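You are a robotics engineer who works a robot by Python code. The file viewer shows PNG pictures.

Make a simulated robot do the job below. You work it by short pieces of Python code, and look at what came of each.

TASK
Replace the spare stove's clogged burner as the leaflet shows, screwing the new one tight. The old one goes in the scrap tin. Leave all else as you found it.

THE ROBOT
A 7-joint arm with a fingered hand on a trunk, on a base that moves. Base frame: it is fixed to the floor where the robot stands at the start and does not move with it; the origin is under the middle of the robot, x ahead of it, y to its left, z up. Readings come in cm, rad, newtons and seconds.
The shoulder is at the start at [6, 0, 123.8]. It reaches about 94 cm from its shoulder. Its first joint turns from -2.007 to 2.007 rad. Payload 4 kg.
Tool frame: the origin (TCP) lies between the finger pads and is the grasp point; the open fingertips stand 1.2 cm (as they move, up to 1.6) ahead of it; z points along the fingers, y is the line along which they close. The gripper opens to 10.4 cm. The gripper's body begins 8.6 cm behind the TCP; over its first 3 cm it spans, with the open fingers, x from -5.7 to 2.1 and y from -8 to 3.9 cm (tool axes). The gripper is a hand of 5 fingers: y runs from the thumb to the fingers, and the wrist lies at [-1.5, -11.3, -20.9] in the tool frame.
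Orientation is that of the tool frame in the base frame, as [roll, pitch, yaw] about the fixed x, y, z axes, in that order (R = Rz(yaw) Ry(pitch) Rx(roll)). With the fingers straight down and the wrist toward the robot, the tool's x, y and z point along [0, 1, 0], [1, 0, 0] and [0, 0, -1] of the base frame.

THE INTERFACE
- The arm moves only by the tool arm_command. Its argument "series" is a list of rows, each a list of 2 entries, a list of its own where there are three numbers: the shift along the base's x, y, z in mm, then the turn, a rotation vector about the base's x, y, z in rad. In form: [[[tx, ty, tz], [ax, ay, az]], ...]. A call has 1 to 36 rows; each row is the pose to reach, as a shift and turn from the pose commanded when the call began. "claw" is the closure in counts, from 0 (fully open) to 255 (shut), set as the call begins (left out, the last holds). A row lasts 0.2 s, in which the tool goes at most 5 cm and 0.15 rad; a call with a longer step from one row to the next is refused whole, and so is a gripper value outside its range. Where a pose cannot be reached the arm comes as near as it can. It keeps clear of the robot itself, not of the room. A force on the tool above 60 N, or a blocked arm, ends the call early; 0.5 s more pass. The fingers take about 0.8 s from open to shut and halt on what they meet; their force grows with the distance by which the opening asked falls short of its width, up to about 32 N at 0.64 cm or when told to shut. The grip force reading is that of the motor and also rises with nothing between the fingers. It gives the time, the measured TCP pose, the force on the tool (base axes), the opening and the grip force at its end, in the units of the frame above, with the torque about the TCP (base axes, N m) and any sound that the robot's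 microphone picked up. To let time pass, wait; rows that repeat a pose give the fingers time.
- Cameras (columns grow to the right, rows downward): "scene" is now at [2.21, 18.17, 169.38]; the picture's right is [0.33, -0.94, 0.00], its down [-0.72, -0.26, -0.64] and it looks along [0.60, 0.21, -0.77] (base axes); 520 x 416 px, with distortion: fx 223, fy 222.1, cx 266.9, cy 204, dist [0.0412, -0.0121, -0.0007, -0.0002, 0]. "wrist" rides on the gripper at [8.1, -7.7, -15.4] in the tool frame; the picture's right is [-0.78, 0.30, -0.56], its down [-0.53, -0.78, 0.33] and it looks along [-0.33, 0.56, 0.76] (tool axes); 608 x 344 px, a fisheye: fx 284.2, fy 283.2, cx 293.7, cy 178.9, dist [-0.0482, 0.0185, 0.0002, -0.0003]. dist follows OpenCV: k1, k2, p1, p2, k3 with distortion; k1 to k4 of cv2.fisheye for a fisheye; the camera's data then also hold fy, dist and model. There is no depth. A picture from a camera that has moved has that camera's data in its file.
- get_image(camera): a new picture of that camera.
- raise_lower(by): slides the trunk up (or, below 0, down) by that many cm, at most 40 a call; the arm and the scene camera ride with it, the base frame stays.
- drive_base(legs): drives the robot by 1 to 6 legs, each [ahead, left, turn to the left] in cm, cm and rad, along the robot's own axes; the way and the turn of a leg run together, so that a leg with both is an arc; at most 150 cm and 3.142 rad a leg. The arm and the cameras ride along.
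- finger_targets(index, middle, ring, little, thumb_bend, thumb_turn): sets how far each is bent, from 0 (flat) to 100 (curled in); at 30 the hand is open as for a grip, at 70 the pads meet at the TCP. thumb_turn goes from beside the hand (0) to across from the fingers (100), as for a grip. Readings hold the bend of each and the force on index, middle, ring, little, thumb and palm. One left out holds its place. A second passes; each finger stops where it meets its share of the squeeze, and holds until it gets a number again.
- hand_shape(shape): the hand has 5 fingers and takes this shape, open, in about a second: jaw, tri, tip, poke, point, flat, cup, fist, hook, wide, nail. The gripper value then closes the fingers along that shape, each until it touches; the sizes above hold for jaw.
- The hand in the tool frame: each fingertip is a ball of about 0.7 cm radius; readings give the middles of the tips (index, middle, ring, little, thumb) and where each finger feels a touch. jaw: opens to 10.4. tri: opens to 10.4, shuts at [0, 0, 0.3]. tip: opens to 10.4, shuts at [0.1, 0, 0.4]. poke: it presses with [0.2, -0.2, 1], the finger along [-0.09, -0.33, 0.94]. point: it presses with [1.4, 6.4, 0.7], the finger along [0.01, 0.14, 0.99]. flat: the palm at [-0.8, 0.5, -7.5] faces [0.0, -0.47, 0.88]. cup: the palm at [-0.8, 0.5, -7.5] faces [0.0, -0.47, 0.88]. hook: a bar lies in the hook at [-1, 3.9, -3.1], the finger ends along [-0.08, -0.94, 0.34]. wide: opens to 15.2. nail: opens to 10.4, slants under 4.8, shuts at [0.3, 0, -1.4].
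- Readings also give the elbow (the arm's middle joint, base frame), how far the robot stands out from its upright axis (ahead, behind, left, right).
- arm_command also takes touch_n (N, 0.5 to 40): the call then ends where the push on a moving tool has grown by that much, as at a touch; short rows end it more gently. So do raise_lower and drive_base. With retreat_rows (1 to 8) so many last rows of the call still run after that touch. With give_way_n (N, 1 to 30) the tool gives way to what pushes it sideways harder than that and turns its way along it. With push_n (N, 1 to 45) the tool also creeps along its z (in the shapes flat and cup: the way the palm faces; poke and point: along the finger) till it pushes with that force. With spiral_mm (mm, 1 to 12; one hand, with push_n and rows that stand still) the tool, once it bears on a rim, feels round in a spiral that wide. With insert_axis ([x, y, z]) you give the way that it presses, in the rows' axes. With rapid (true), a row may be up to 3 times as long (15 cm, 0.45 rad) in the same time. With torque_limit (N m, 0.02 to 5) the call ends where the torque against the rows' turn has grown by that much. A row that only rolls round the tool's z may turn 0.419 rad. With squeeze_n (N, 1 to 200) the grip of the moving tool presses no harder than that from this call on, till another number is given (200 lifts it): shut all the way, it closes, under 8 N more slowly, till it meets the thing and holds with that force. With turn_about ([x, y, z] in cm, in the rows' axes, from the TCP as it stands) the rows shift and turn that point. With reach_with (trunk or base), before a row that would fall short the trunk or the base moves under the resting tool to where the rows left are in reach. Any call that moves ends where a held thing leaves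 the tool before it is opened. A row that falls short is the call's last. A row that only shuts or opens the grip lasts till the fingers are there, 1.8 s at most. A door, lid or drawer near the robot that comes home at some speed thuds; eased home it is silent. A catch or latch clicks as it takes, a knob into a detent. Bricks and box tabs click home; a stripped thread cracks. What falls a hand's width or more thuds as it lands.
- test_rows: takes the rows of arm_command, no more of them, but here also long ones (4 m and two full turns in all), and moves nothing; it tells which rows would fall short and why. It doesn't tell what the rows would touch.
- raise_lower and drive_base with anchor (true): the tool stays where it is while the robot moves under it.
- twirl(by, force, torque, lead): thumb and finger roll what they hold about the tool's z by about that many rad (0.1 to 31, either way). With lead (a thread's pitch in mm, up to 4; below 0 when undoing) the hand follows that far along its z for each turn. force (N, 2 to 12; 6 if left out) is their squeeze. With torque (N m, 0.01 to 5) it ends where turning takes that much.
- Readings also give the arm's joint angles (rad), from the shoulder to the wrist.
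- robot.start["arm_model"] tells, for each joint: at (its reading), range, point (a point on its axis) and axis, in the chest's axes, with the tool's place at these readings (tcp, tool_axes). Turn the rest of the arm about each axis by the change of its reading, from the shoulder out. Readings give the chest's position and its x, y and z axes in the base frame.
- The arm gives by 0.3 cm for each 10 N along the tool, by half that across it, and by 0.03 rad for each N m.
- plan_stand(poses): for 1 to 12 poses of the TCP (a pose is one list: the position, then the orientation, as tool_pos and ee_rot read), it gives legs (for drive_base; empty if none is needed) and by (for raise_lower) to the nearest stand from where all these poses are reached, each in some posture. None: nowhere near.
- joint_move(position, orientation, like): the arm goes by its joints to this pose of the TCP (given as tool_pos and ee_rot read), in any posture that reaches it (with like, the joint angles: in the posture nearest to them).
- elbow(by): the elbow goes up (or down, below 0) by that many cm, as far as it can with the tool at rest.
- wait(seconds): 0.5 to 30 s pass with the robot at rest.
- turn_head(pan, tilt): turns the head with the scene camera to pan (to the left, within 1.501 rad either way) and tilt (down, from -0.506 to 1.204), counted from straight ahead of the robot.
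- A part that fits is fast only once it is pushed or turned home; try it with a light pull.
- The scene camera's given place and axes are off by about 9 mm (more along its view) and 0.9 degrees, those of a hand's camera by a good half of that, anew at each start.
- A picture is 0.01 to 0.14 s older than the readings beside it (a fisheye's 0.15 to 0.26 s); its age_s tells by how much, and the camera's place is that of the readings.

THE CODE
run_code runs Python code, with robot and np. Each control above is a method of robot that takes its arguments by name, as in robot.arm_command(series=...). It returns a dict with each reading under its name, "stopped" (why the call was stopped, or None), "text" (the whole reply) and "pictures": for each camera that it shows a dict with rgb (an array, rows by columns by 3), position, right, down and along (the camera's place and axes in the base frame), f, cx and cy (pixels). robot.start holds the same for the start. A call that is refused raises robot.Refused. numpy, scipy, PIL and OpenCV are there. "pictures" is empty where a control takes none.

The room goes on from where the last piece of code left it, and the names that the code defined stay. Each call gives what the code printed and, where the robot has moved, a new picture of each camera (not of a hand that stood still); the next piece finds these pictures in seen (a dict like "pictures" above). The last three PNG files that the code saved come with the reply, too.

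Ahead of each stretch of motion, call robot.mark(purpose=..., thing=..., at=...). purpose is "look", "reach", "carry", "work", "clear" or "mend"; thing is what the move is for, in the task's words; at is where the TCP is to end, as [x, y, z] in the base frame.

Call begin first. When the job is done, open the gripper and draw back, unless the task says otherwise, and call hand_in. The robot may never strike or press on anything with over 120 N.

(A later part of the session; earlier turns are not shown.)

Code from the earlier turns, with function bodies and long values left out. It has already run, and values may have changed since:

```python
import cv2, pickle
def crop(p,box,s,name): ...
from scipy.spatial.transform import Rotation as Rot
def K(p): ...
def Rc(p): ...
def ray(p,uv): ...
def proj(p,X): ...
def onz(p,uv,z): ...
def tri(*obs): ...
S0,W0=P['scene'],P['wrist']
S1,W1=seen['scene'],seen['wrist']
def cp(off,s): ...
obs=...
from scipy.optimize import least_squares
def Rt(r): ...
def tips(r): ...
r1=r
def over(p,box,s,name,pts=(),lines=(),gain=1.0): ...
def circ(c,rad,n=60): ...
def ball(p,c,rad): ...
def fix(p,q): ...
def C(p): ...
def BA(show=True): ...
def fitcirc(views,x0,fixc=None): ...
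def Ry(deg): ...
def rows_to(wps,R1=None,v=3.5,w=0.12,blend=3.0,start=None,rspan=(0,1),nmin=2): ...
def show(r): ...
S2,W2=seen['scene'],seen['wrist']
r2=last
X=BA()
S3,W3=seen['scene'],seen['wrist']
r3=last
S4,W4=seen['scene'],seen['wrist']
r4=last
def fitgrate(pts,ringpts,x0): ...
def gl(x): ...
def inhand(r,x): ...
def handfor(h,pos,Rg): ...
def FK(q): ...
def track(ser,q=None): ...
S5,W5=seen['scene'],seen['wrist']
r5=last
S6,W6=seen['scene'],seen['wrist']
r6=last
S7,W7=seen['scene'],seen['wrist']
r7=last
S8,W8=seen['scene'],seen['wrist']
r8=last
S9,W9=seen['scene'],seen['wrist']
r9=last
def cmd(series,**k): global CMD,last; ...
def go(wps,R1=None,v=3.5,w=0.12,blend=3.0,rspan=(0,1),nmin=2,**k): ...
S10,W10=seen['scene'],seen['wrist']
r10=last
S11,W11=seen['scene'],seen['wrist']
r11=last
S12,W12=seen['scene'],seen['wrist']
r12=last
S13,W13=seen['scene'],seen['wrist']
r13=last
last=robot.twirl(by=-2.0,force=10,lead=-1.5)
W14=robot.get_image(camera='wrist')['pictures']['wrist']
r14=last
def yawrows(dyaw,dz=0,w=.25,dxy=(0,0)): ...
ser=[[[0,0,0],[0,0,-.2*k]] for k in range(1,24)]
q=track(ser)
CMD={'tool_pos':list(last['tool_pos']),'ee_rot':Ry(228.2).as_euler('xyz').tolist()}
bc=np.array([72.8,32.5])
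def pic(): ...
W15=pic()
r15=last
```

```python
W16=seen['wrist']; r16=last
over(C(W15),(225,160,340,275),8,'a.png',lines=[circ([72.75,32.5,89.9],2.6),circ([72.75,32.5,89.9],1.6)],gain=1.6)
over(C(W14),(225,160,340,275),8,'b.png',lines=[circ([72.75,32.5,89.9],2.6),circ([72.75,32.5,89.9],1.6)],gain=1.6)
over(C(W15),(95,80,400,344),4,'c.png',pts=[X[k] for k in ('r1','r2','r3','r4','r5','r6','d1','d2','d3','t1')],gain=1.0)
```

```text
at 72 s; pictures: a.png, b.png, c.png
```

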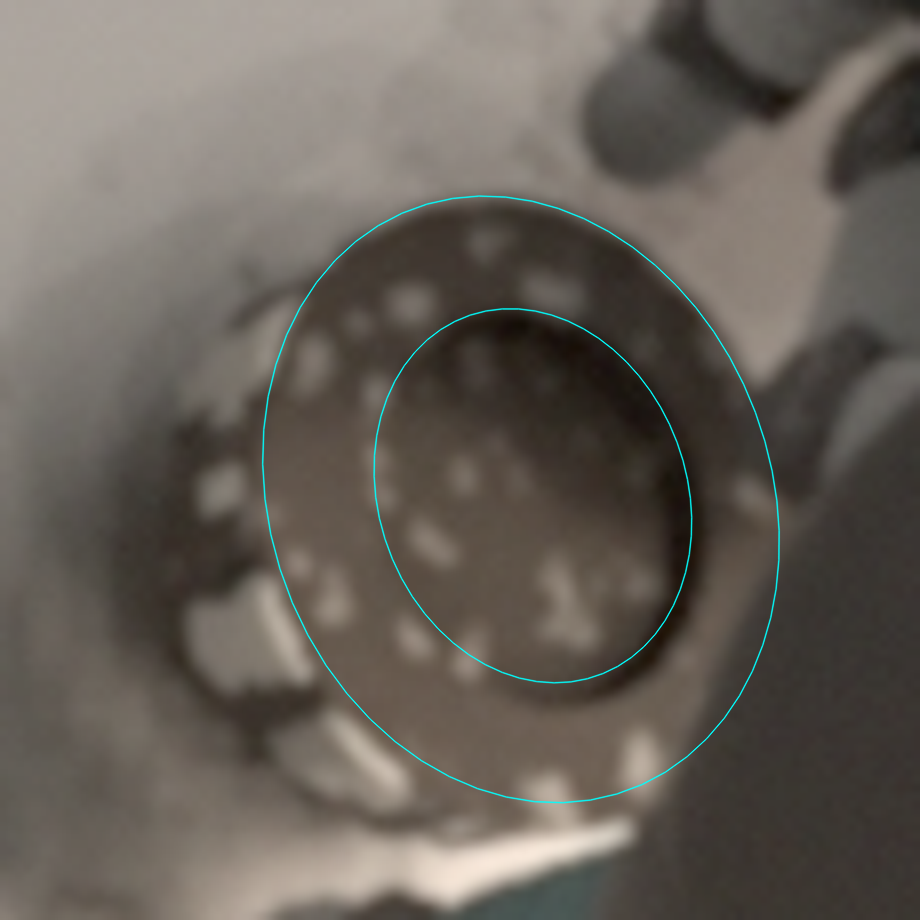

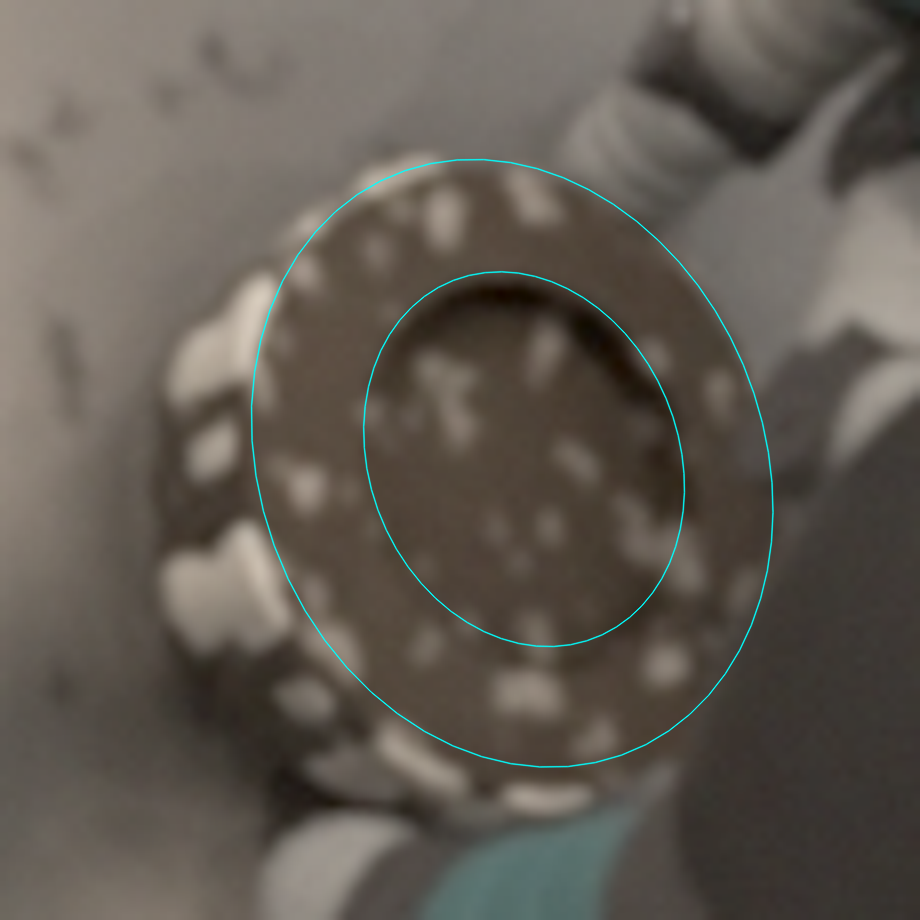

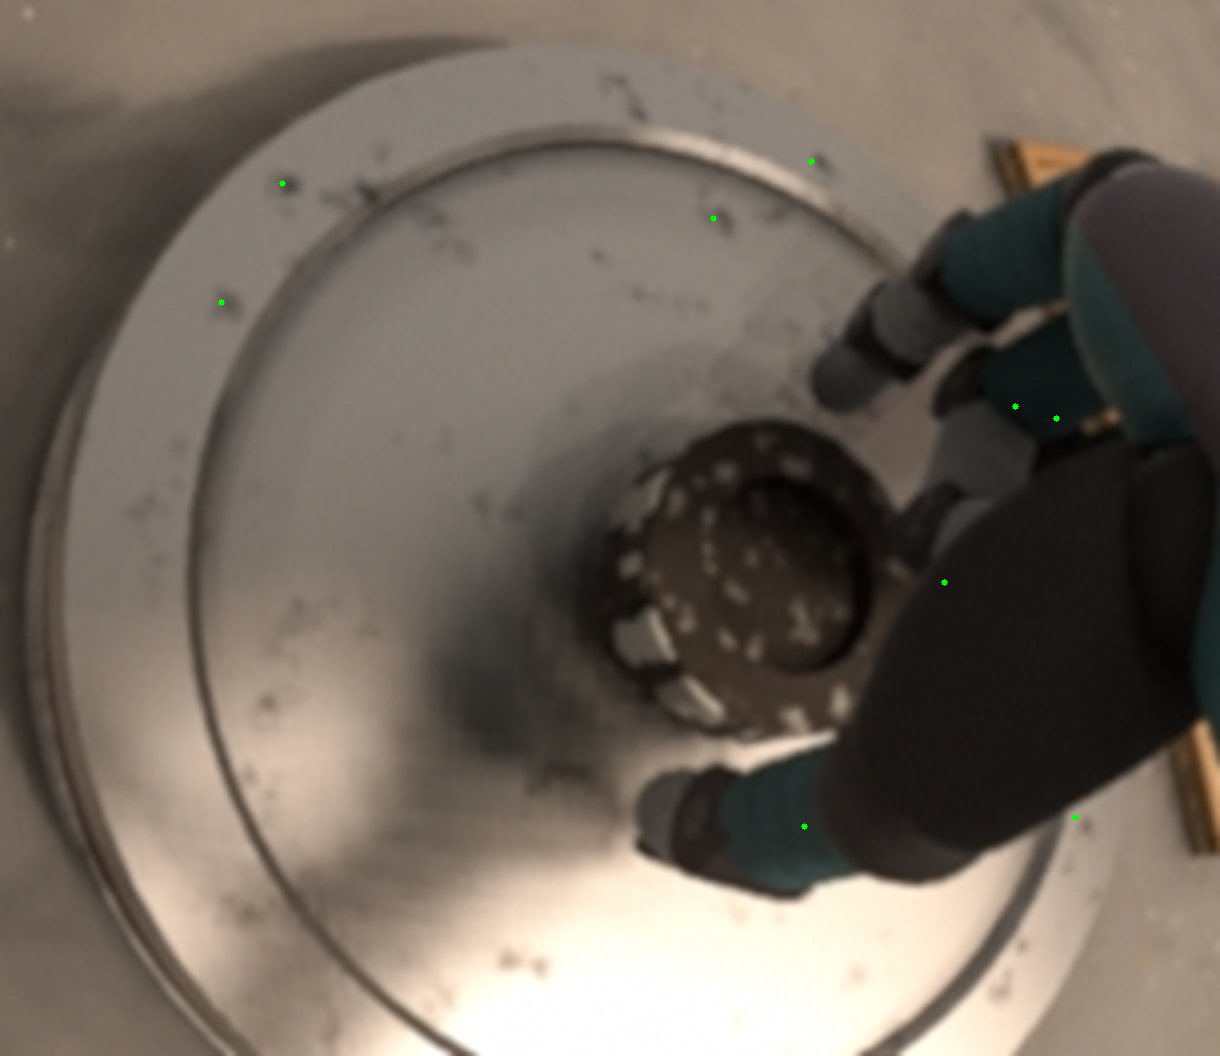

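```python
pairs=[(W0,robot.start),(W1,r1),(W2,r2),(W3,r3),(W4,r4),(W5,r5),(W6,r6),(W7,r7),(W8,r8),(W9,r9),(W10,r10),(W11,r11),(W12,r12),(W13,r13),(W14,r14),(W15,r15),(W16,r16)]
offs=np.array([Rt(r).T@(w['position']-r['tool_pos']) for w,r in pairs]); rots=Rot.from_matrix([Rt(r).T@Rc(w) for w,r in pairs])
co=offs.mean(0); cr=rots.mean(); print(co,offs.std(0),(rots*cr.inv()).as_rotvec().std(0))
def tcpcam(w):
    R=Rot.from_matrix(Rc(w))*cr.inv(); return w['position']-R.apply(co),R
for w,r in pairs: p,R=tcpcam(w); print(np.round(p,2),(p-r['tool_pos']).round(2),np.round(R.as_euler('xyz'),3),r['ee_rot'])
w14=cp((95,80),4); z8=cp((225,160),8); w12=cp((200,180),11)
for n,u in {'r6':(259,232),'d1':(396,586),'d2':(624,343),'r5':(143,830),'d3':(711,1016),'r3':(1076,867),'t1':(20,931)}.items():
    if n!='r5': obs[n].append((W14,w14(*u)))
for n,u in {'r3':(288,184),'r4':(226,304),'r2':(821,162),'d3':(722,222),'r6':(1087,826)}.items(): obs[n].append((W15,w14(*u)))
obs['spotA']=[(W14,z8(527,693)),(W15,z8(553,293))]
obs['spotB']=[(W14,z8(665,665)),(W15,z8(410,303))]
obs['spotC']=[(W14,z8(445,215)),(W15,z8(548,800))]
obs['spotD']=[(W14,z8(720,393)),(W15,z8(333,603))]
for k in 'far left right near cap'.split(): pass
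X=BA()
```

```text
[  8.09597224  -7.64108636 -15.40898069] [0.07876976 0.08786987 0.08525403] [0.00096879 0.00156279 0.00106608]
[ 46.29 -10.57 105.68] [ 0.06 -0.02  0.12] [-3.141e+00 -1.000e-03  1.571e+00] [-3.139, 0.0, 1.57]
[ 65.39  16.95 105.61] [-0.01  0.21 -0.08] [-3.140e+00  1.000e-03  1.567e+00] [-3.139, 0.0, 1.567]
[75.07 29.13 96.54] [ 0.04  0.03 -0.06] [-3.135e+00  3.000e-03  2.121e+00] [-3.137, 0.004, 2.121]
[74.87 28.93 91.39] [ 0.01 -0.05 -0.11] [ 3.140e+00 -2.000e-03  2.125e+00] [3.14, -0.002, 2.126]
[74.87 28.8  98.02] [-0.03 -0.12  0.07] [ 3.140e+00 -3.000e-03  2.126e+00] [3.14, -0.004, 2.126]
[72.6  78.75 92.63] [ 0.06  0.08 -0.09] [-2.82  -0.197  2.298] [-2.819, -0.193, 2.298]
[73.13 78.25 87.33] [ 0.02  0.04 -0.03] [-2.819 -0.199  2.294] [-2.818, -0.199, 2.294]
[72.92 78.39 94.37] [-0.05 -0.18  0.14] [-2.819 -0.198  2.297] [-2.821, -0.199, 2.297]
[72.65 32.27 94.63] [0.06 0.02 0.03] [-3.134e+00  1.000e-03  2.007e+00] [-3.133, 0.001, 2.007]
[73.   32.64 90.36] [-0.04 -0.07 -0.03] [3.135e+00 2.000e-03 2.009e+00] [3.135, 0.004, 2.009]
[73.22 32.51 93.27] [ 0.03 -0.08  0.05] [3.136 0.004 2.009] [3.135, 0.004, 2.009]
[67.92 51.26 85.11] [-0.13 -0.06 -0.17] [3.137e+00 2.000e-03 2.008e+00] [3.136, 0.003, 2.01]
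[72.69 32.41 94.05] [ 0.08 -0.04 -0.05] [-3.141e+00 -3.000e-03  2.004e+00] [-3.141, -0.005, 2.002]
[72.84 32.37 89.38] [ 0.16  0.09 -0.09] [-3.141e+00 -3.000e-03  2.003e+00] [-3.141, -0.002, 2.003]
[72.97 32.56 89.45] [ 0.04 -0.11  0.02] [-3.141  0.008 -2.299] [-3.14, 0.006, -2.301]
[72.83 32.49 89.55] [0.07 0.04 0.14] [-3.139  0.013  0.839] [-3.139, 0.013, 0.841]
[72.85 32.5  89.54] [0.06 0.04 0.14] [-3.138  0.015  0.839] [-3.139, 0.012, 0.84]
{'fisheye': array([ 0.1797,  0.5824, -0.2385,  0.0006,  0.0027, -0.0105]), 'radial': array([ 0.2736, -0.1572, -0.271 ,  0.0024,  0.0132,  0.0024])} 24.195289676306665
far [82.32 38.38 91.74] [[-0.1, -0.0], [-0.1, -0.1], [0.3, 0.0], [-0.0, 0.1]]
left [67.09 41.99 91.74] [[-0.1, -0.4], [-0.3, -0.3], [-0.2, -0.3], [-0.1, 0.7]]
right [78.69 23.15 91.73] [[-0.3, 0.0], [0.0, 0.1], [0.4, -0.4]]
near [63.43 26.72 91.74] [[0.3, -0.1], [0.3, 0.0], [-0.3, -0.1]]
cap [72.73 32.54 90.37] [[-0.2, -0.3], [0.2, 0.3], [0.2, 0.4], [0.1, -0.1]]
leafR [80.77 49.55 84.07] [[0.3, 0.1], [-0.5, 0.2], [-0.3, 0.2], [0.2, 0.2]]
trayFL [84.07 15.76 85.1 ] [[-0.5, -0.9], [-0.7, 0.5], [0.0, -0.3], [0.2, 0.1], [0.5, 0.5]]
trayNL [61.43 16.92 85.13] [[0.0, -0.7], [-0.3, 0.4], [-0.2, 0.1], [0.4, 0.2]]
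burner [70.09  5.71 86.88] [[-0.2, -0.1], [0.4, 0.2], [0.4, 0.2], [-0.5, -0.2]]
trayFR [ 82.89 -13.86  85.12] [[-0.0, -0.2], [0.1, 0.1]]
trayNR [ 60.23 -12.97  85.12] [[0.2, -0.0], [-0.2, 0.2]]
tabFR [ 97.99 -18.14  84.05] [[-0.1, 0.2], [-0.0, -0.2]]
tabNR [ 54.66 -15.96  84.05] [[0.0, 0.3], [-0.1, -0.3]]
tabNL [59.16 93.26 84.05] [[0.1, 0.0], [-0.1, -0.0]]
leafL [81.89 91.89 84.05] [[-0.3, 0.0], [0.4, 0.0]]
leafTL [ 96.48  90.96 110.52] [[-0.0, -0.1], [0.0, 0.1]]
leafTR [ 95.47  48.97 110.51] [[0.0, 0.1], [-0.0, -0.1]]
r1 [65.77 40.92 87.95] [[0.4, -0.4], [-0.4, 0.1]]
d1 [71.67 26.68 87.4 ] [[-0.1, -0.6], [-0.1, 0.0], [-0.3, -0.0]]
d2 [68.04 32.14 87.42] [[-0.2, 0.4], [0.0, 0.5], [0.5, 0.3]]
r2 [81.42 27.09 87.97] [[-0.1, -0.6], [0.6, 0.4], [-0.4, 0.5]]
r3 [81.06 39.05 87.95] [[-0.4, 0.0], [0.9, 0.1], [0.4, 0.3], [-0.0, 0.6]]
r4 [78.97 40.42 87.96] [[0.1, 0.1], [0.7, -0.3], [-0.1, 0.4]]
r5 [74.58 21.81 87.95] [[-0.3, -0.4], [0.1, 0.3]]
r6 [65.56 25.32 87.97] [[-0.1, -0.5], [-0.1, 0.3], [-0.3, -0.8], [-1.1, -0.8]]
d3 [80.26 29.85 87.46] [[0.0, -0.2], [0.4, 0.5], [0.1, -0.3], [-0.3, -0.1]]
t1 [75.99 18.93 84.03] [[0.0, -0.3], [0.4, 0.0], [0.0, -0.3]]
spotA [74.5  31.77 89.94] [[-0.1, -0.1], [-0.0, -0.1]]
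spotB [74.64 33.22 89.92] [[-0.0, -0.1], [-0.0, -0.1]]
spotC [70.35 32.85 89.25] [[-0.1, -0.2], [-0.1, -0.2]]
spotD [72.45 34.71 89.91] [[-0.2, -0.6], [-0.2, -0.5]]
[[0.9, 2.8], [0.9, 0.8], [0.8, 2.9], [2.7, 1.1], [-0.2, -0.2], [0.2, 1.8], [0.7, 2.4]]
at 72 s; pictures: none, as the robot has not moved
```

```python
robot.mark(purpose='work',thing='old clogged burner',at=[*bc,89.5])
cmd(yawrows(np.pi,dz=.1,w=.17,dxy=(-.15,.12)),torque_limit=0.4)
```

```text
{'stopped': None, 'time': 77.3, 'tool_pos': [72.68, 32.44, 89.5], 'ee_rot': [-3.14, 0.009, -2.306], 'contact_force': [-0.3, 1.6, 0.4], 'wrist_torque': [0.01, 0.02, -0.02], 'gripper_width': 4.59, 'grasp_force': 10.0, 'finger forces': [10.6, 0.0, 0.1, 0.0, 9.0, 0.0]}
fingertips: [[-0.02, 2.85, 0.36], [-0.87, -0.29, -5.91], [-2.45, -0.5, -6.57], [-3.65, -0.6, -6.97], [0.03, -3.23, 0.36]]
touch: [[0.01, 2.63, 0.4], -, -, -, [-0.06, -2.71, 0.3]]
joint angles: [-0.089, 1.22, -0.206, 1.187, -2.527, -1.34, 0.361]
joints allow a turn about the tool's z of: [5.934, -3.665]
cmd [72.65 32.62 89.43] err [ 0.03 -0.18  0.07]
at 77 s; pictures: scene, wrist
```

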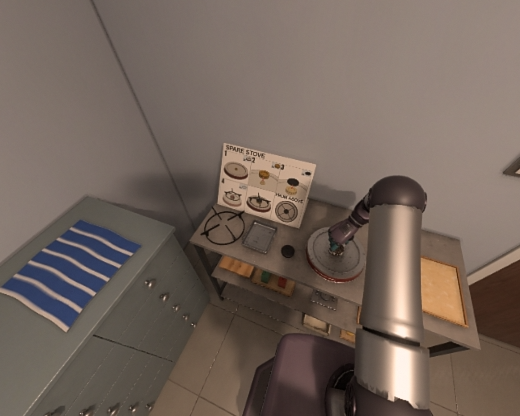

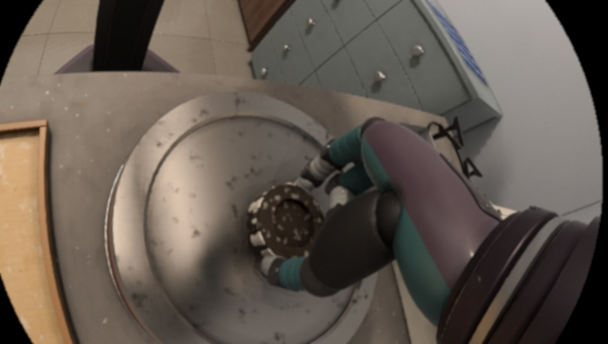

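```python
W17=seen['wrist']; r17=last
def meanF(r):
    for l in r['text'].split('\n'):
        if l.startswith('mean force'): return l
robot.mark(purpose='work',thing='old clogged burner',at=[*bc,89.7])
cmd([[[0,0,0],[0,0,0]]],claw=72)
W17b=pic()
cmd(yawrows(-np.pi,dz=.05,w=.25,dxy=np.array([72.72,32.56])-CMD['tool_pos'][:2]))
W18=pic(); r18=last
cmd([[[0,0,0],[0,0,0]]],claw=255,squeeze_n=10)
cmd(yawrows(np.pi,dz=.17,w=.17,dxy=(0,.05)),torque_limit=0.4)
over(C(W17b),(225,160,340,275),8,'a.png',lines=[circ([72.75,32.5,89.9],2.6),circ([72.75,32.5,89.9],1.6)],gain=1.6)
over(C(W18),(225,160,340,275),8,'b.png',lines=[circ([72.75,32.5,89.9],2.6),circ([72.75,32.5,89.9],1.6)],gain=1.6)
```

```text
{'stopped': None, 'time': 78.9, 'tool_pos': [72.84, 32.61, 89.47], 'ee_rot': [-3.14, 0.009, -2.304], 'contact_force': [-0.5, -0.4, 0.4], 'wrist_torque': [0.0, 0.02, -0.01], 'gripper_width': 7.44, 'grasp_force': 0.1, 'finger forces': [0.1, 0.1, 0.0, 0.1, 0.0, 0.0]}
mean force: [0.22, 0.76, 0.2]
fingertips: [[-0.05, 4.35, 0.38], [-0.84, -0.39, -4.76], [-2.51, -0.67, -5.53], [-3.74, -0.9, -6.39], [0.05, -4.47, 0.29]]
joint angles: [-0.089, 1.222, -0.208, 1.185, -2.529, -1.34, 0.361]
joints allow a turn about the tool's z of: [5.934, -3.665]
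cmd [72.65 32.62 89.43] err [ 0.19 -0.01  0.04]
{'stopped': None, 'time': 82.7, 'tool_pos': [72.83, 32.5, 89.64], 'ee_rot': [-3.136, 0.014, 0.842], 'contact_force': [-0.1, 0.2, 0.9], 'wrist_torque': [-0.01, -0.04, -0.03], 'gripper_width': 7.44, 'grasp_force': 0.0, 'finger forces': [0.0, 0.1, 0.0, 0.2, 0.0, 0.0]}
fingertips: [[-0.05, 4.35, 0.38], [-0.84, -0.39, -4.76], [-2.51, -0.67, -5.53], [-3.7, -0.83, -6.19], [0.05, -4.47, 0.29]]
joint angles: [-0.894, 1.173, -0.737, 1.857, 0.595, 0.08, 0.742]
joints allow a turn about the tool's z of: [2.793, -1.396]
cmd [72.72 32.56 89.48] err [ 0.11 -0.06  0.16]
{'stopped': None, 'time': 84.8, 'tool_pos': [72.82, 32.49, 89.62], 'ee_rot': [-3.136, 0.014, 0.843], 'contact_force': [0.2, -0.9, 0.5], 'wrist_torque': [0.0, -0.01, 0.03], 'gripper_width': 4.75, 'grasp_force': 10.3, 'finger forces': [10.2, 0.0, 0.0, 0.0, 8.8, 0.1]}
mean force: [0.23, -0.25, -0.14]
fingertips: [[-0.04, 2.99, 0.46], [-0.91, -0.39, -5.46], [-2.46, -0.73, -6.14], [-3.56, -0.77, -6.87], [-0.03, -3.24, 0.3]]
touch: [[0.0, 2.6, 0.38], -, -, -, [-0.02, -2.72, 0.33]]
joint angles: [-0.894, 1.173, -0.737, 1.859, 0.595, 0.079, 0.744]
joints allow a turn about the tool's z of: [2.793, -1.396]
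cmd [72.72 32.56 89.48] err [ 0.1  -0.07  0.14]
{'stopped': None, 'time': 89.9, 'tool_pos': [72.77, 32.56, 89.7], 'ee_rot': [-3.141, 0.011, -2.302], 'contact_force': [-1.1, 0.4, -0.3], 'wrist_torque': [0.0, 0.01, -0.06], 'gripper_width': 4.57, 'grasp_force': 10.6, 'finger forces': [10.2, 0.0, 0.1, 0.0, 9.2, 0.0]}
fingertips: [[-0.04, 2.99, 0.46], [-0.9, -0.2, -5.9], [-2.46, -0.51, -6.54], [-3.71, -0.52, -7.14], [-0.03, -3.24, 0.3]]
touch: [[-0.02, 2.57, 0.38], -, -, -, [-0.12, -2.63, 0.28]]
joint angles: [-0.093, 1.215, -0.213, 1.189, -2.524, -1.349, 0.36]
joints allow a turn about the tool's z of: [5.934, -3.665]
cmd [72.72 32.61 89.65] err [ 0.05 -0.05  0.05]
at 90 s; pictures: scene, wrist, a.png, b.png
```

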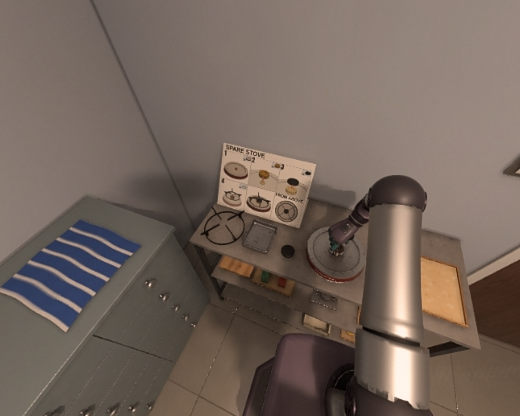

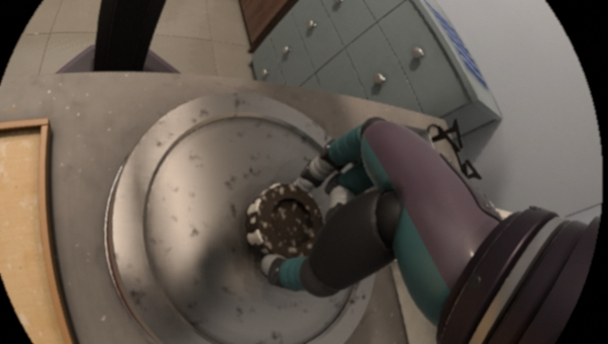

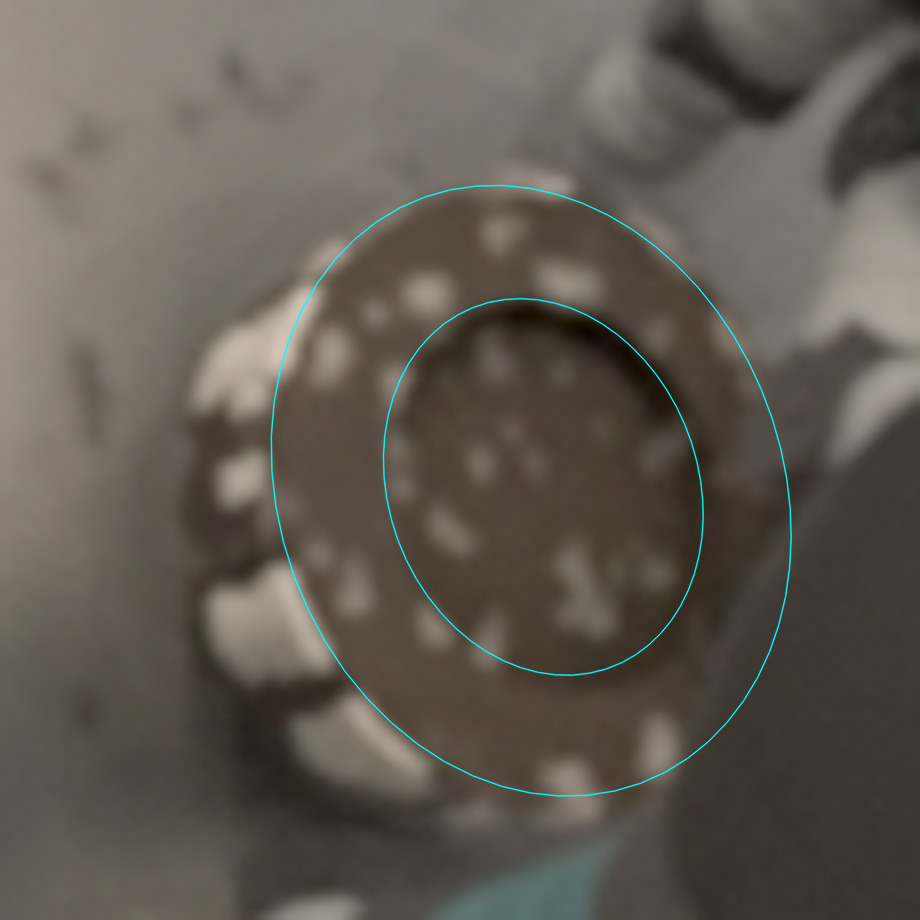

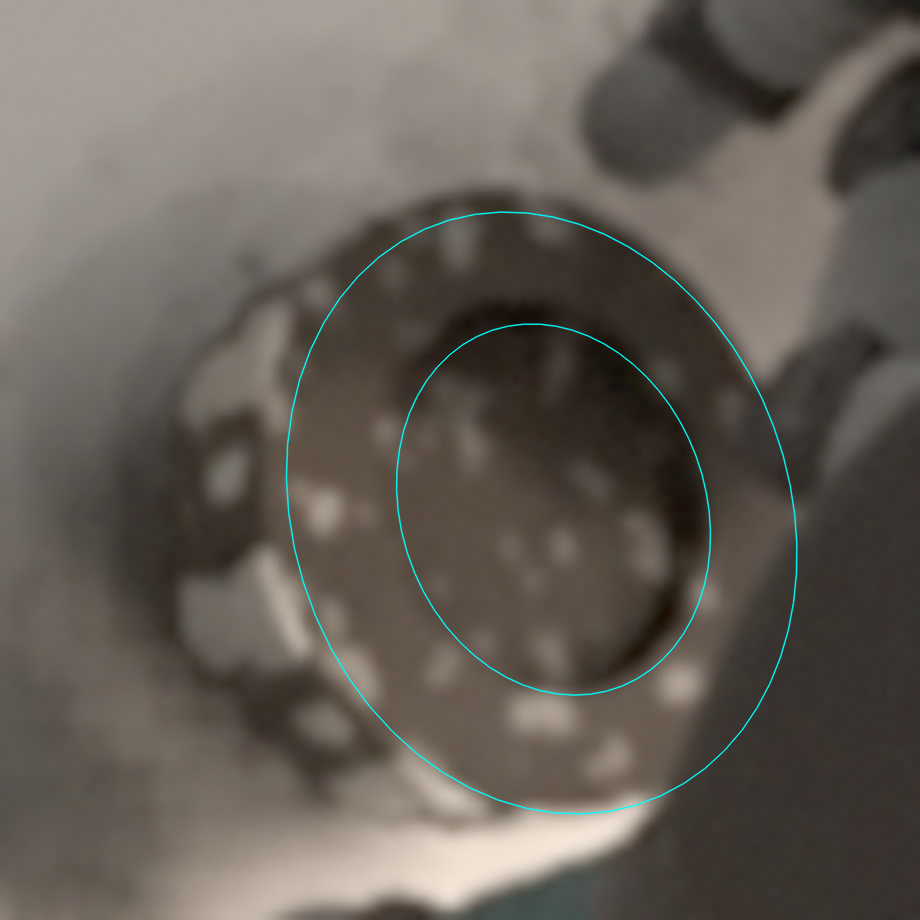

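```python
W19=seen['wrist']; r19=last
def gray(p): return cv2.cvtColor(p['rgb'],cv2.COLOR_RGB2GRAY).astype(np.float32)
def match(pa,ua,pb,ub=None,h=7,sr=9):
    A=cv2.getRectSubPix(gray(pa),(2*h+1,2*h+1),tuple(map(float,ua))); ub=ua if ub is None else ub
    B=cv2.getRectSubPix(gray(pb),(2*(h+sr)+1,)*2,tuple(map(float,ub)))
    A=cv2.resize(A,None,fx=5,fy=5,interpolation=cv2.INTER_CUBIC);B=cv2.resize(B,None,fx=5,fy=5,interpolation=cv2.INTER_CUBIC)
    m=cv2.matchTemplate(B,A,cv2.TM_CCOEFF_NORMED);_,v,_,l=cv2.minMaxLoc(m)
    return np.array(ub)+np.array(l)/5-sr,v
marks=[(259,232),(396,586),(624,343),(545,390),(553,500),(711,1016),(570,912),(440,112),(580,76),(400,290),(143,830),(1030,885),(515,822)]
def plane_pts(p,U):
    out=[]
    for u in U:
        Y=onz(C(p),u,87.4)
        if np.linalg.norm(Y[:2]-[72.75,32.5])>9.4: Y=onz(C(p),u,87.9)
        out.append(Y)
    return np.array(out)
def reloc(p,Y,U):
    c=C(p)
    f=lambda q:np.r_[(proj(fix(c,q),Y)-U).ravel()/.3,q[:3]/.2,q[3:]/.004]
    s=least_squares(f,np.zeros(6),loss='soft_l1');print('reloc',s.x.round(3),np.abs(s.fun[:-6]*.3).max().round(1));return fix(c,s.x)
U14=[w14(*u) for u in marks]; Y=plane_pts(W14,U14)
M=[match(W14,u,W19,proj(C(W19),y),sr=5) for u,y in zip(U14,Y)]; print([round(m[1],2) for m in M])
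c19=reloc(W19,Y,np.array([m[0] for m in M]))
for u in [(527,693),(665,665),(445,215),(305,487),(720,393),(597,738),(535,200)]:
    u=z8(*u); Y0=onz(C(W14),u,89.9); v,sc_=match(W14,u,W19,proj(c19,Y0),h=5,sr=6)
    s=least_squares(lambda x:proj(c19,[72.75,32.5,0]+Rot.from_rotvec([0,0,x[0]]).apply(Y0-[72.75,32.5,0])+[0,0,x[1]])-v,[0,0]); print(round(sc_,2),s.x.round(2),(onz(c19,v,89.9)-Y0).round(2))
```

```text
[0.96, 0.94, 0.99, 0.99, 0.99, 1.0, 0.94, 0.99, 0.99, 1.0, 0.94, 0.97, 0.91]
reloc [-0.256 -0.184  0.034 -0.006  0.006  0.011] 0.8
0.99 [0.01 0.12] [0.01 0.1  0.  ]
0.99 [-0.01  0.17] [0.02 0.12 0.  ]
1.0 [-0.02  0.11] [-0.02  0.13  0.  ]
0.99 [-0.    0.16] [-0.02  0.1   0.  ]
0.96 [-0.    0.13] [-0.01  0.12  0.  ]
0.55 [ 0.59 -2.28] [-0.47 -0.34  0.  ]
0.93 [-0.02  0.12] [-0.01  0.13  0.  ]
at 90 s; pictures: none, as the robot has not moved
```

```python
turns=(1.8+2*np.pi)/2/np.pi
def undo_stroke():
    global turns
    cmd([[[0,0,0],[0,0,0]]],claw=72)
    z=89.3+.15*turns
    cmd(yawrows(-np.pi,dz=z-CMD['tool_pos'][2],w=.25,dxy=np.array([72.72,32.56])-CMD['tool_pos'][:2]))
    cmd([[[0,0,0],[0,0,0]]],claw=255,squeeze_n=10)
    ser=yawrows(np.pi,dz=.38,w=.17,dxy=(0,.05)); 
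    cmd(ser+[ser[-1]]*2,torque_limit=0.4); turns+=.5
def show(r):
    print(r['stopped'],r['time'],r['tool_pos'],r['ee_rot'],'F',r['contact_force'],r.get('mean force'),'T',r['wrist_torque'],'w',r['gripper_width'],'ff',r['finger forces'],'touch',[l for l in r['text'].split('\n') if l.startswith('touch')])
    extra=[l for l in r['text'].split('\n') if not any(l.startswith(k) for k in('time','tool_pos','ee_rot','contact_force','wrist_torque','gripper_width','grasp_force','finger','shape','bend','elbow','trunk','robot x','stands','chest','head','touch','joint','mean force'))]
    if extra: print('\n'.join(extra))
robot.mark(purpose='work',thing='old clogged burner',at=[*bc,89.9])
undo_stroke(); print(turns)
```

```text
None 91.3 [72.79, 32.58, 89.7] [-3.141, 0.011, -2.302] F [0.6, -0.5, 0.2] [-0.06, 0.1, -0.12] T [0.02, 0.03, 0.02] w 7.83 ff [0.1, 0.0, 0.0, 0.0, 0.0, 0.0] touch []
cmd [72.72 32.61 89.65] err [ 0.07 -0.03  0.05]
None 95.2 [72.69, 32.54, 89.65] [-3.136, 0.012, 0.845] F [-0.4, 0.3, -0.1] None T [0.01, 0.03, 0.0] w 7.82 ff [0.0, 0.0, 0.0, 0.0, 0.1, 0.0] touch []
cmd [72.72 32.56 89.49] err [-0.03 -0.02  0.16]
None 97.6 [72.7, 32.49, 89.64] [-3.136, 0.015, 0.846] F [0.3, -0.6, 0.4] [-0.15, -0.17, -0.02] T [0.01, 0.01, -0.06] w 4.65 ff [10.3, 0.0, 0.0, 0.1, 9.4, 0.0] touch ['touch: [[0.06, 2.58, 0.38], -, -, -, [0.03, -2.63, 0.3]]']
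cmd [72.72 32.56 89.49] err [-0.02 -0.07  0.15]
None 102.9 [72.81, 32.7, 89.9] [-3.141, 0.01, -2.3] F [-0.8, 1.3, -4.7] [-0.01, 0.03, -5.04] T [-0.02, -0.02, -0.05] w 4.62 ff [9.4, 0.0, 0.0, 0.0, 8.9, 0.0] touch ['touch: [[0.08, 2.64, 0.39], -, -, -, [0.0, -2.7, 0.21]]']
cmd [72.72 32.61 89.87] err [0.09 0.09 0.03]
1.7864788975654118
at 103 s; pictures: scene, wrist
```

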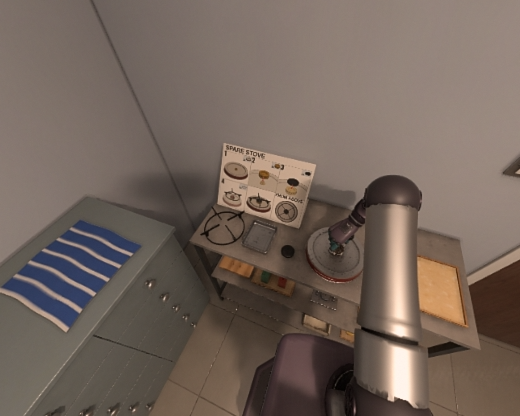

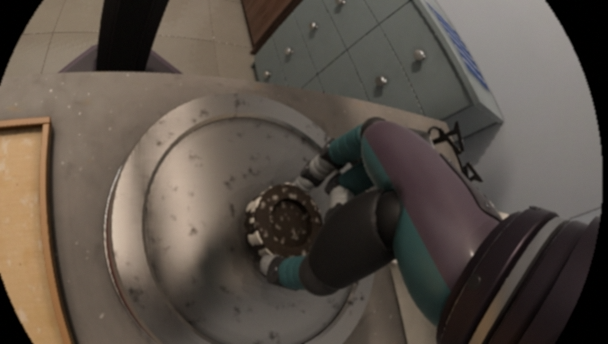

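```python
robot.mark(purpose='work',thing='old clogged burner',at=[*bc,90.1])
for i in range(3):
    undo_stroke(); print('turns',turns)
    if last['stopped'] or last['mean force'][2]>-3.0: break
```

```text
None 105.2 [72.82, 32.74, 89.92] [-3.138, 0.01, -2.3] F [-0.5, -0.3, 0.5] [-0.17, 0.01, -0.56] T [0.01, -0.01, 0.01] w 7.54 ff [0.0, 0.0, 0.1, 0.1, 0.0, 0.1] touch []
cmd [72.72 32.61 89.87] err [0.1  0.13 0.05]
None 109.0 [72.86, 32.42, 89.69] [-3.139, 0.014, 0.841] F [0.3, 0.4, 0.1] None T [0.02, -0.02, -0.02] w 7.54 ff [0.0, 0.0, 0.1, 0.1, 0.0, 0.0] touch []
cmd [72.72 32.56 89.57] err [ 0.14 -0.14  0.12]
None 110.8 [72.88, 32.41, 89.67] [-3.141, 0.014, 0.841] F [1.0, -1.0, 0.2] [0.29, 0.06, -0.08] T [0.0, -0.01, -0.02] w 4.64 ff [8.8, 0.0, 0.0, 0.1, 8.3, 0.0] touch ['touch: [[0.04, 2.51, 0.34], -, -, -, [0.1, -2.6, 0.3]]']
cmd [72.72 32.56 89.57] err [ 0.16 -0.15  0.1 ]
None 116.0 [72.63, 32.62, 89.87] [3.137, 0.009, -2.302] F [-2.7, 1.1, -4.0] [-3.21, 0.23, -3.52] T [0.03, 0.03, -0.09] w 4.44 ff [10.4, 0.0, 0.1, 0.0, 8.0, 0.0] touch ['touch: [[-0.07, 2.67, 0.37], -, -, -, [-0.02, -2.7, 0.26]]']
cmd [72.72 32.61 89.95] err [-0.09  0.01 -0.08]
turns 2.286478897565412
None 118.5 [72.64, 32.65, 89.89] [3.139, 0.009, -2.303] F [-0.3, 1.0, -0.2] [-0.29, -0.26, -0.36] T [0.02, 0.02, -0.01] w 7.65 ff [0.0, 0.0, 0.0, 0.0, 0.0, 0.1] touch []
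cmd [72.72 32.61 89.95] err [-0.08  0.04 -0.06]
None 122.1 [72.65, 32.65, 89.71] [-3.139, 0.013, 0.845] F [0.4, 0.2, -0.1] None T [-0.02, -0.01, 0.01] w 7.65 ff [0.1, 0.0, 0.1, 0.0, 0.1, 0.0] touch []
cmd [72.72 32.56 89.64] err [-0.07  0.09  0.07]
None 124.3 [72.66, 32.64, 89.71] [-3.141, 0.013, 0.845] F [1.8, -2.2, 0.0] [0.29, -0.42, -0.2] T [-0.01, -0.01, -0.04] w 4.62 ff [10.4, 0.0, 0.0, 0.1, 9.0, 0.0] touch ['touch: [[0.0, 2.62, 0.47], -, -, -, [-0.01, -2.63, 0.27]]']
cmd [72.72 32.56 89.64] err [-0.06  0.08  0.07]
None 129.5 [72.61, 32.47, 90.03] [-3.139, 0.012, -2.3] F [-1.0, 0.9, -5.2] [-0.77, 0.22, -4.82] T [0.01, 0.0, -0.02] w 4.49 ff [10.2, 0.0, 0.0, 0.0, 8.9, 0.0] touch ['touch: [[0.01, 2.59, 0.44], -, -, -, [-0.1, -2.62, 0.29]]']
cmd [72.72 32.61 90.02] err [-0.11 -0.14  0.01]
turns 2.786478897565412
None 131.8 [72.61, 32.52, 89.99] [-3.137, 0.012, -2.3] F [-0.7, 0.3, -0.5] [-0.26, -0.19, -0.56] T [0.0, 0.0, 0.01] w 7.74 ff [0.0, 0.1, 0.0, 0.0, 0.1, 0.0] touch []
cmd [72.72 32.61 90.02] err [-0.11 -0.09 -0.03]
None 135.6 [72.72, 32.48, 89.86] [3.141, 0.011, 0.839] F [1.1, 0.4, 0.3] None T [-0.02, 0.01, 0.0] w 7.65 ff [0.0, 0.0, 0.0, 0.0, 0.0, 0.1] touch []
cmd [72.72 32.56 89.72] err [ 0.   -0.08  0.14]
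None 137.4 [72.71, 32.47, 89.83] [3.139, 0.014, 0.842] F [0.1, -0.1, 0.1] [0.29, -0.18, 0.14] T [0.01, -0.02, 0.03] w 4.66 ff [8.3, 0.1, 0.0, 0.1, 8.0, 0.0] touch ['touch: [[0.04, 2.65, 0.29], -, -, -, [-0.01, -2.57, 0.31]]']
cmd [72.72 32.56 89.72] err [-0.01 -0.09  0.11]
None 142.7 [72.76, 32.55, 90.05] [-3.14, 0.012, -2.299] F [0.1, -0.4, -2.3] [0.31, -0.43, -1.35] T [0.02, -0.02, -0.01] w 4.49 ff [9.8, 0.0, 0.0, 0.0, 9.8, 0.0] touch ['touch: [[-0.01, 2.66, 0.36], -, -, -, [-0.04, -2.73, 0.37]]']
cmd [72.72 32.61 90.1 ] err [ 0.04 -0.06 -0.05]
turns 3.286478897565412
at 143 s; pictures: scene, wrist
```

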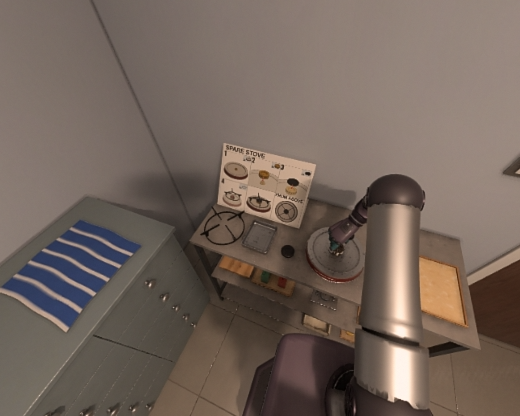

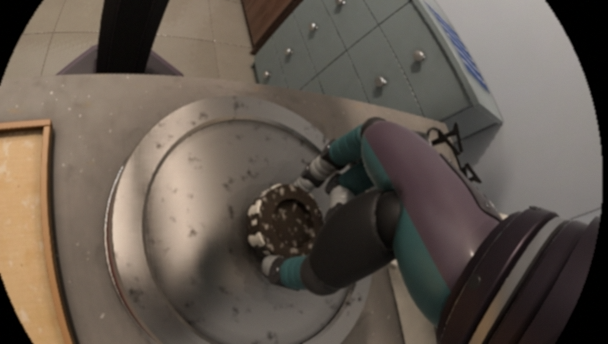

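```python
W20=seen['wrist']; r20=last
robot.mark(purpose='carry',thing='old clogged burner',at=[70,64.8,85.9])
go([[72.72,32.61,92.6]],v=.8,touch_n=4)
```

```text
None 144.3 [72.64, 32.53, 92.61] [-3.139, 0.013, -2.301] F [0.1, 0.8, -3.0] None T [0.02, -0.03, 0.0] w 4.49 ff [9.8, 0.1, 0.0, 0.1, 9.6, 0.0] touch ['touch: [[0.0, 2.61, 0.46], -, -, -, [-0.08, -2.74, 0.26]]']
cmd [72.72 32.61 92.6 ] err [-0.08 -0.08  0.01]
at 144 s; pictures: scene, wrist
```

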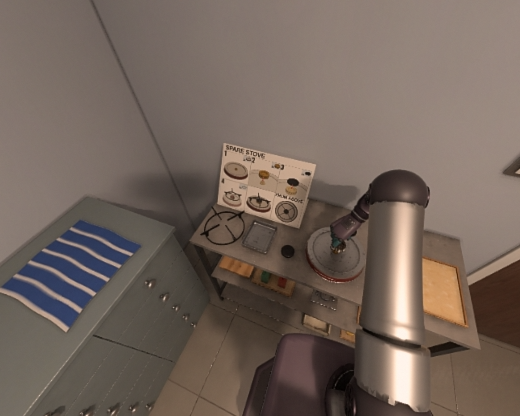

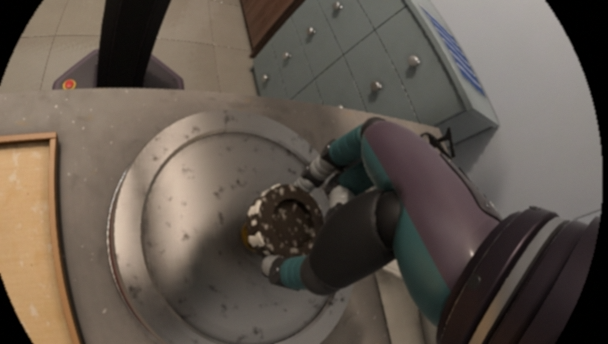

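```python
W21=seen['wrist']; r21=last
tin=np.array([69.8,64.7])
ser=rows_to([[72,40,94.5],[*tin,94],[*tin,87.2]],Ry(125),v=3.0,w=.14,blend=5,start=CMD,rspan=(0,.8))
print(robot.test_rows(series=ser)['text']); print(track(ser)[::3].round(2))
robot.mark(purpose='carry',thing='old clogged burner',at=[*tin,85.8])
cmd(ser)
go([[*tin,85.0]],v=.45,touch_n=3)
```

```text
every row is in reach
fingertips at the last pose, as now bent (base frame): [[72.3, 66.4, 86.9], [70.1, 63.9, 93.2], [70.9, 62.3, 93.8], [71.4, 61.4, 94.4], [67.3, 62.7, 87.0]]
[[-0.11  1.16 -0.24  1.23 -2.5  -1.37  0.37]
 [-0.15  1.09 -0.23  1.34 -2.36 -1.25  0.53]
 [-0.23  0.99 -0.19  1.53 -2.11 -0.99  0.75]
 [-0.33  0.92 -0.11  1.69 -1.8  -0.66  0.9 ]
 [-0.5   0.89 -0.06  1.76 -1.26 -0.33  0.86]
 [-0.88  0.97 -0.29  1.69 -0.72 -0.18  0.93]
 [-0.95  1.12 -0.35  1.61 -0.63 -0.24  0.94]]
None 149.0 [69.69, 64.74, 87.37] [-3.14, 0.01, 2.179] F [-0.2, 0.8, -2.0] None T [0.03, 0.01, 0.01] w 4.54 ff [9.7, 0.1, 0.0, 0.0, 9.6, 0.1] touch ['touch: [[0.1, 2.69, 0.39], -, -, -, [-0.07, -2.62, 0.3]]']
cmd [69.8 64.7 87.2] err [-0.11  0.04  0.17]
stopped in row 6: the force on the tool changed by as much as was asked; the commanded pose now lies on the row's line, as far along as the tool got 150.8 [69.66, 64.49, 86.01] [-3.141, 0.01, 2.179] F [0.6, -0.2, -0.4] None T [-0.02, -0.02, 0.0] w 4.52 ff [10.0, 0.0, 0.1, 0.0, 9.4, 0.0] touch ['touch: [[-0.02, 2.56, 0.41], -, -, -, [-0.01, -2.61, 0.33]]']
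stopped in row 6: the force on the tool changed by as much as was asked; the commanded pose now lies on the row's line, as far along as the tool got
cmd [69.66 64.49 86.01] err [0. 0. 0.]
at 151 s; pictures: scene, wrist
```

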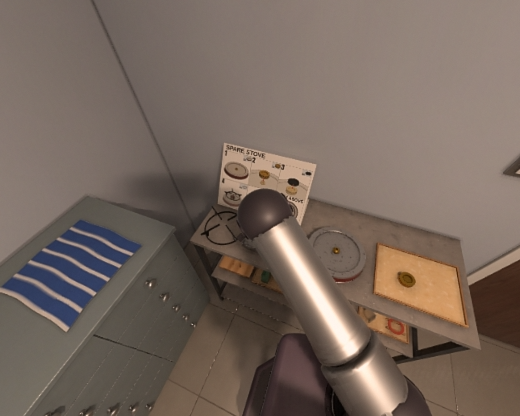

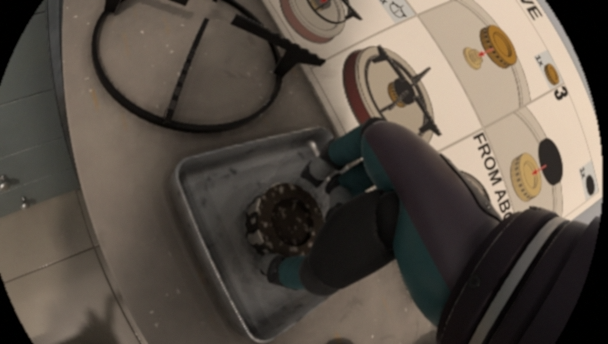

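```python
W22=seen['wrist']; r22=last
over(W22,(330,0,608,230),5,'a.png')
robot.mark(purpose='clear',thing='old clogged burner',at=[69.7,64.5,93])
cmd([[[0,0,0],[0,0,0]]],claw=72)
nb=np.array([70.09,5.71])
robot.mark(purpose='reach',thing='new burner',at=[*nb,86.2])
go([[69.7,64.5,96],[70,12,95],[*nb,90.5]],Ry(125),v=4,blend=6)
```

```text
None 152.4 [69.61, 64.52, 86.01] [-3.14, 0.01, 2.179] F [0.2, -0.2, -0.2] [-0.02, -0.05, 0.12] T [-0.01, -0.03, 0.0] w 7.69 ff [0.0, 0.0, 0.0, 0.1, 0.0, 0.0] touch []
cmd [69.66 64.49 86.01] err [-0.05  0.03  0.  ]
None 157.9 [70.1, 5.93, 90.4] [3.14, -0.001, 2.187] F [0.3, 0.1, 0.3] None T [0.03, 0.02, -0.01] w 7.69 ff [0.1, 0.1, 0.1, 0.1, 0.0, 0.0] touch []
cmd [70.09  5.71 90.5 ] err [ 0.01  0.22 -0.1 ]
at 158 s; pictures: scene, wrist, a.png
```

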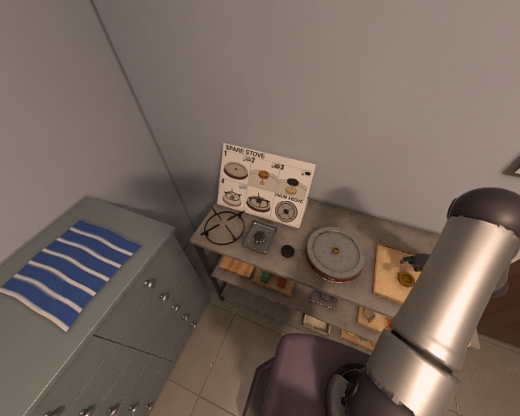

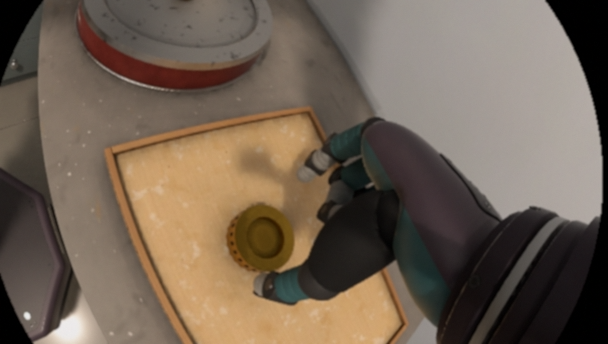

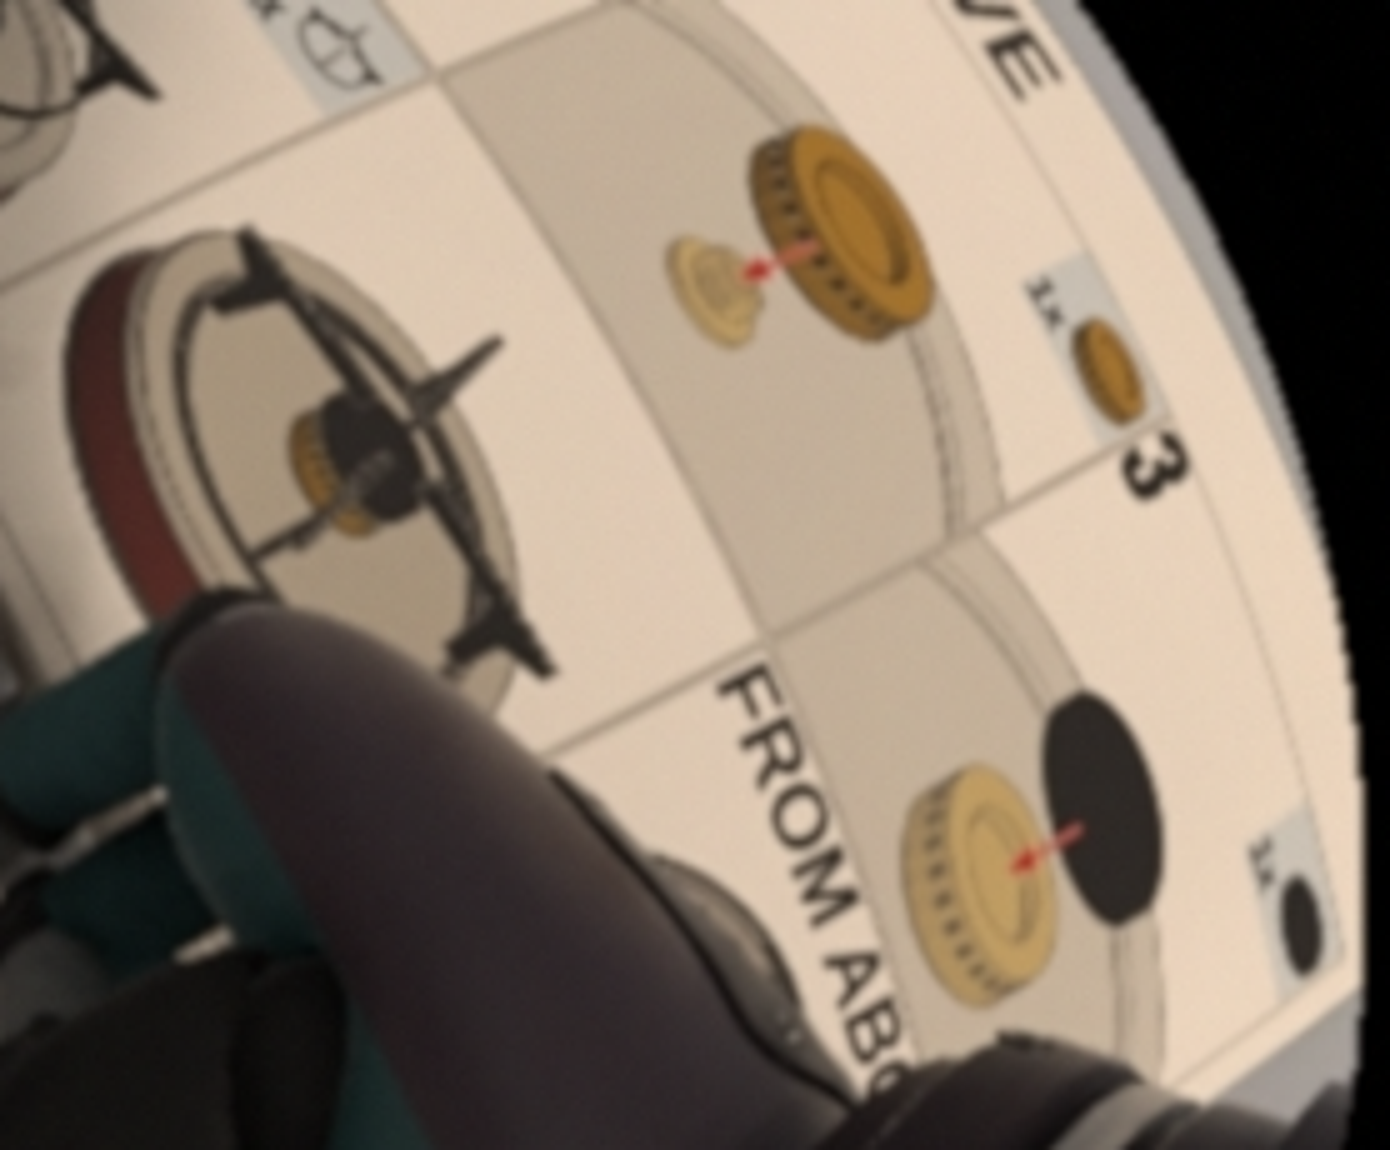

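```python
W23=seen['wrist']; S23=seen['scene']; r23=last
def edgefit(c,x0,rad=None,z=None,angs=None,chan=None,sign=1,span=.35,extra=None):
    # fit a level circle to the strongest radial edge
    img=cv2.GaussianBlur((c['rgb'].astype(np.float32)@np.array(chan if chan is not None else [.33,.33,.33],np.float32)),(0,0),.6)
    from scipy.ndimage import map_coordinates as mc
    U=[]
    for a in angs:
        rr=np.linspace(x0[3]-span,x0[3]+span,61); u=proj(c,np.c_[x0[0]+rr*np.cos(a),x0[1]+rr*np.sin(a),x0[2]+0*rr])
        v=mc(img,[u[:,1],u[:,0]],order=3); d=np.gradient(v)*sign; U.append(u[np.argmax(d)])
    return np.array(U)
c=C(W23)
over(c,(210,185,315,290),11,'a.png',lines=[circ([*nb,86.8],2.6),circ([*nb,86.8],1.6),circ([*nb,84.8],2.6)],gain=1.2)
over(C(S23),(300,215,375,290),12,'b.png',pts=[[72.75,32.5,88.5]],gain=1.2)
```

```text
at 158 s; pictures: a.png, b.png
```

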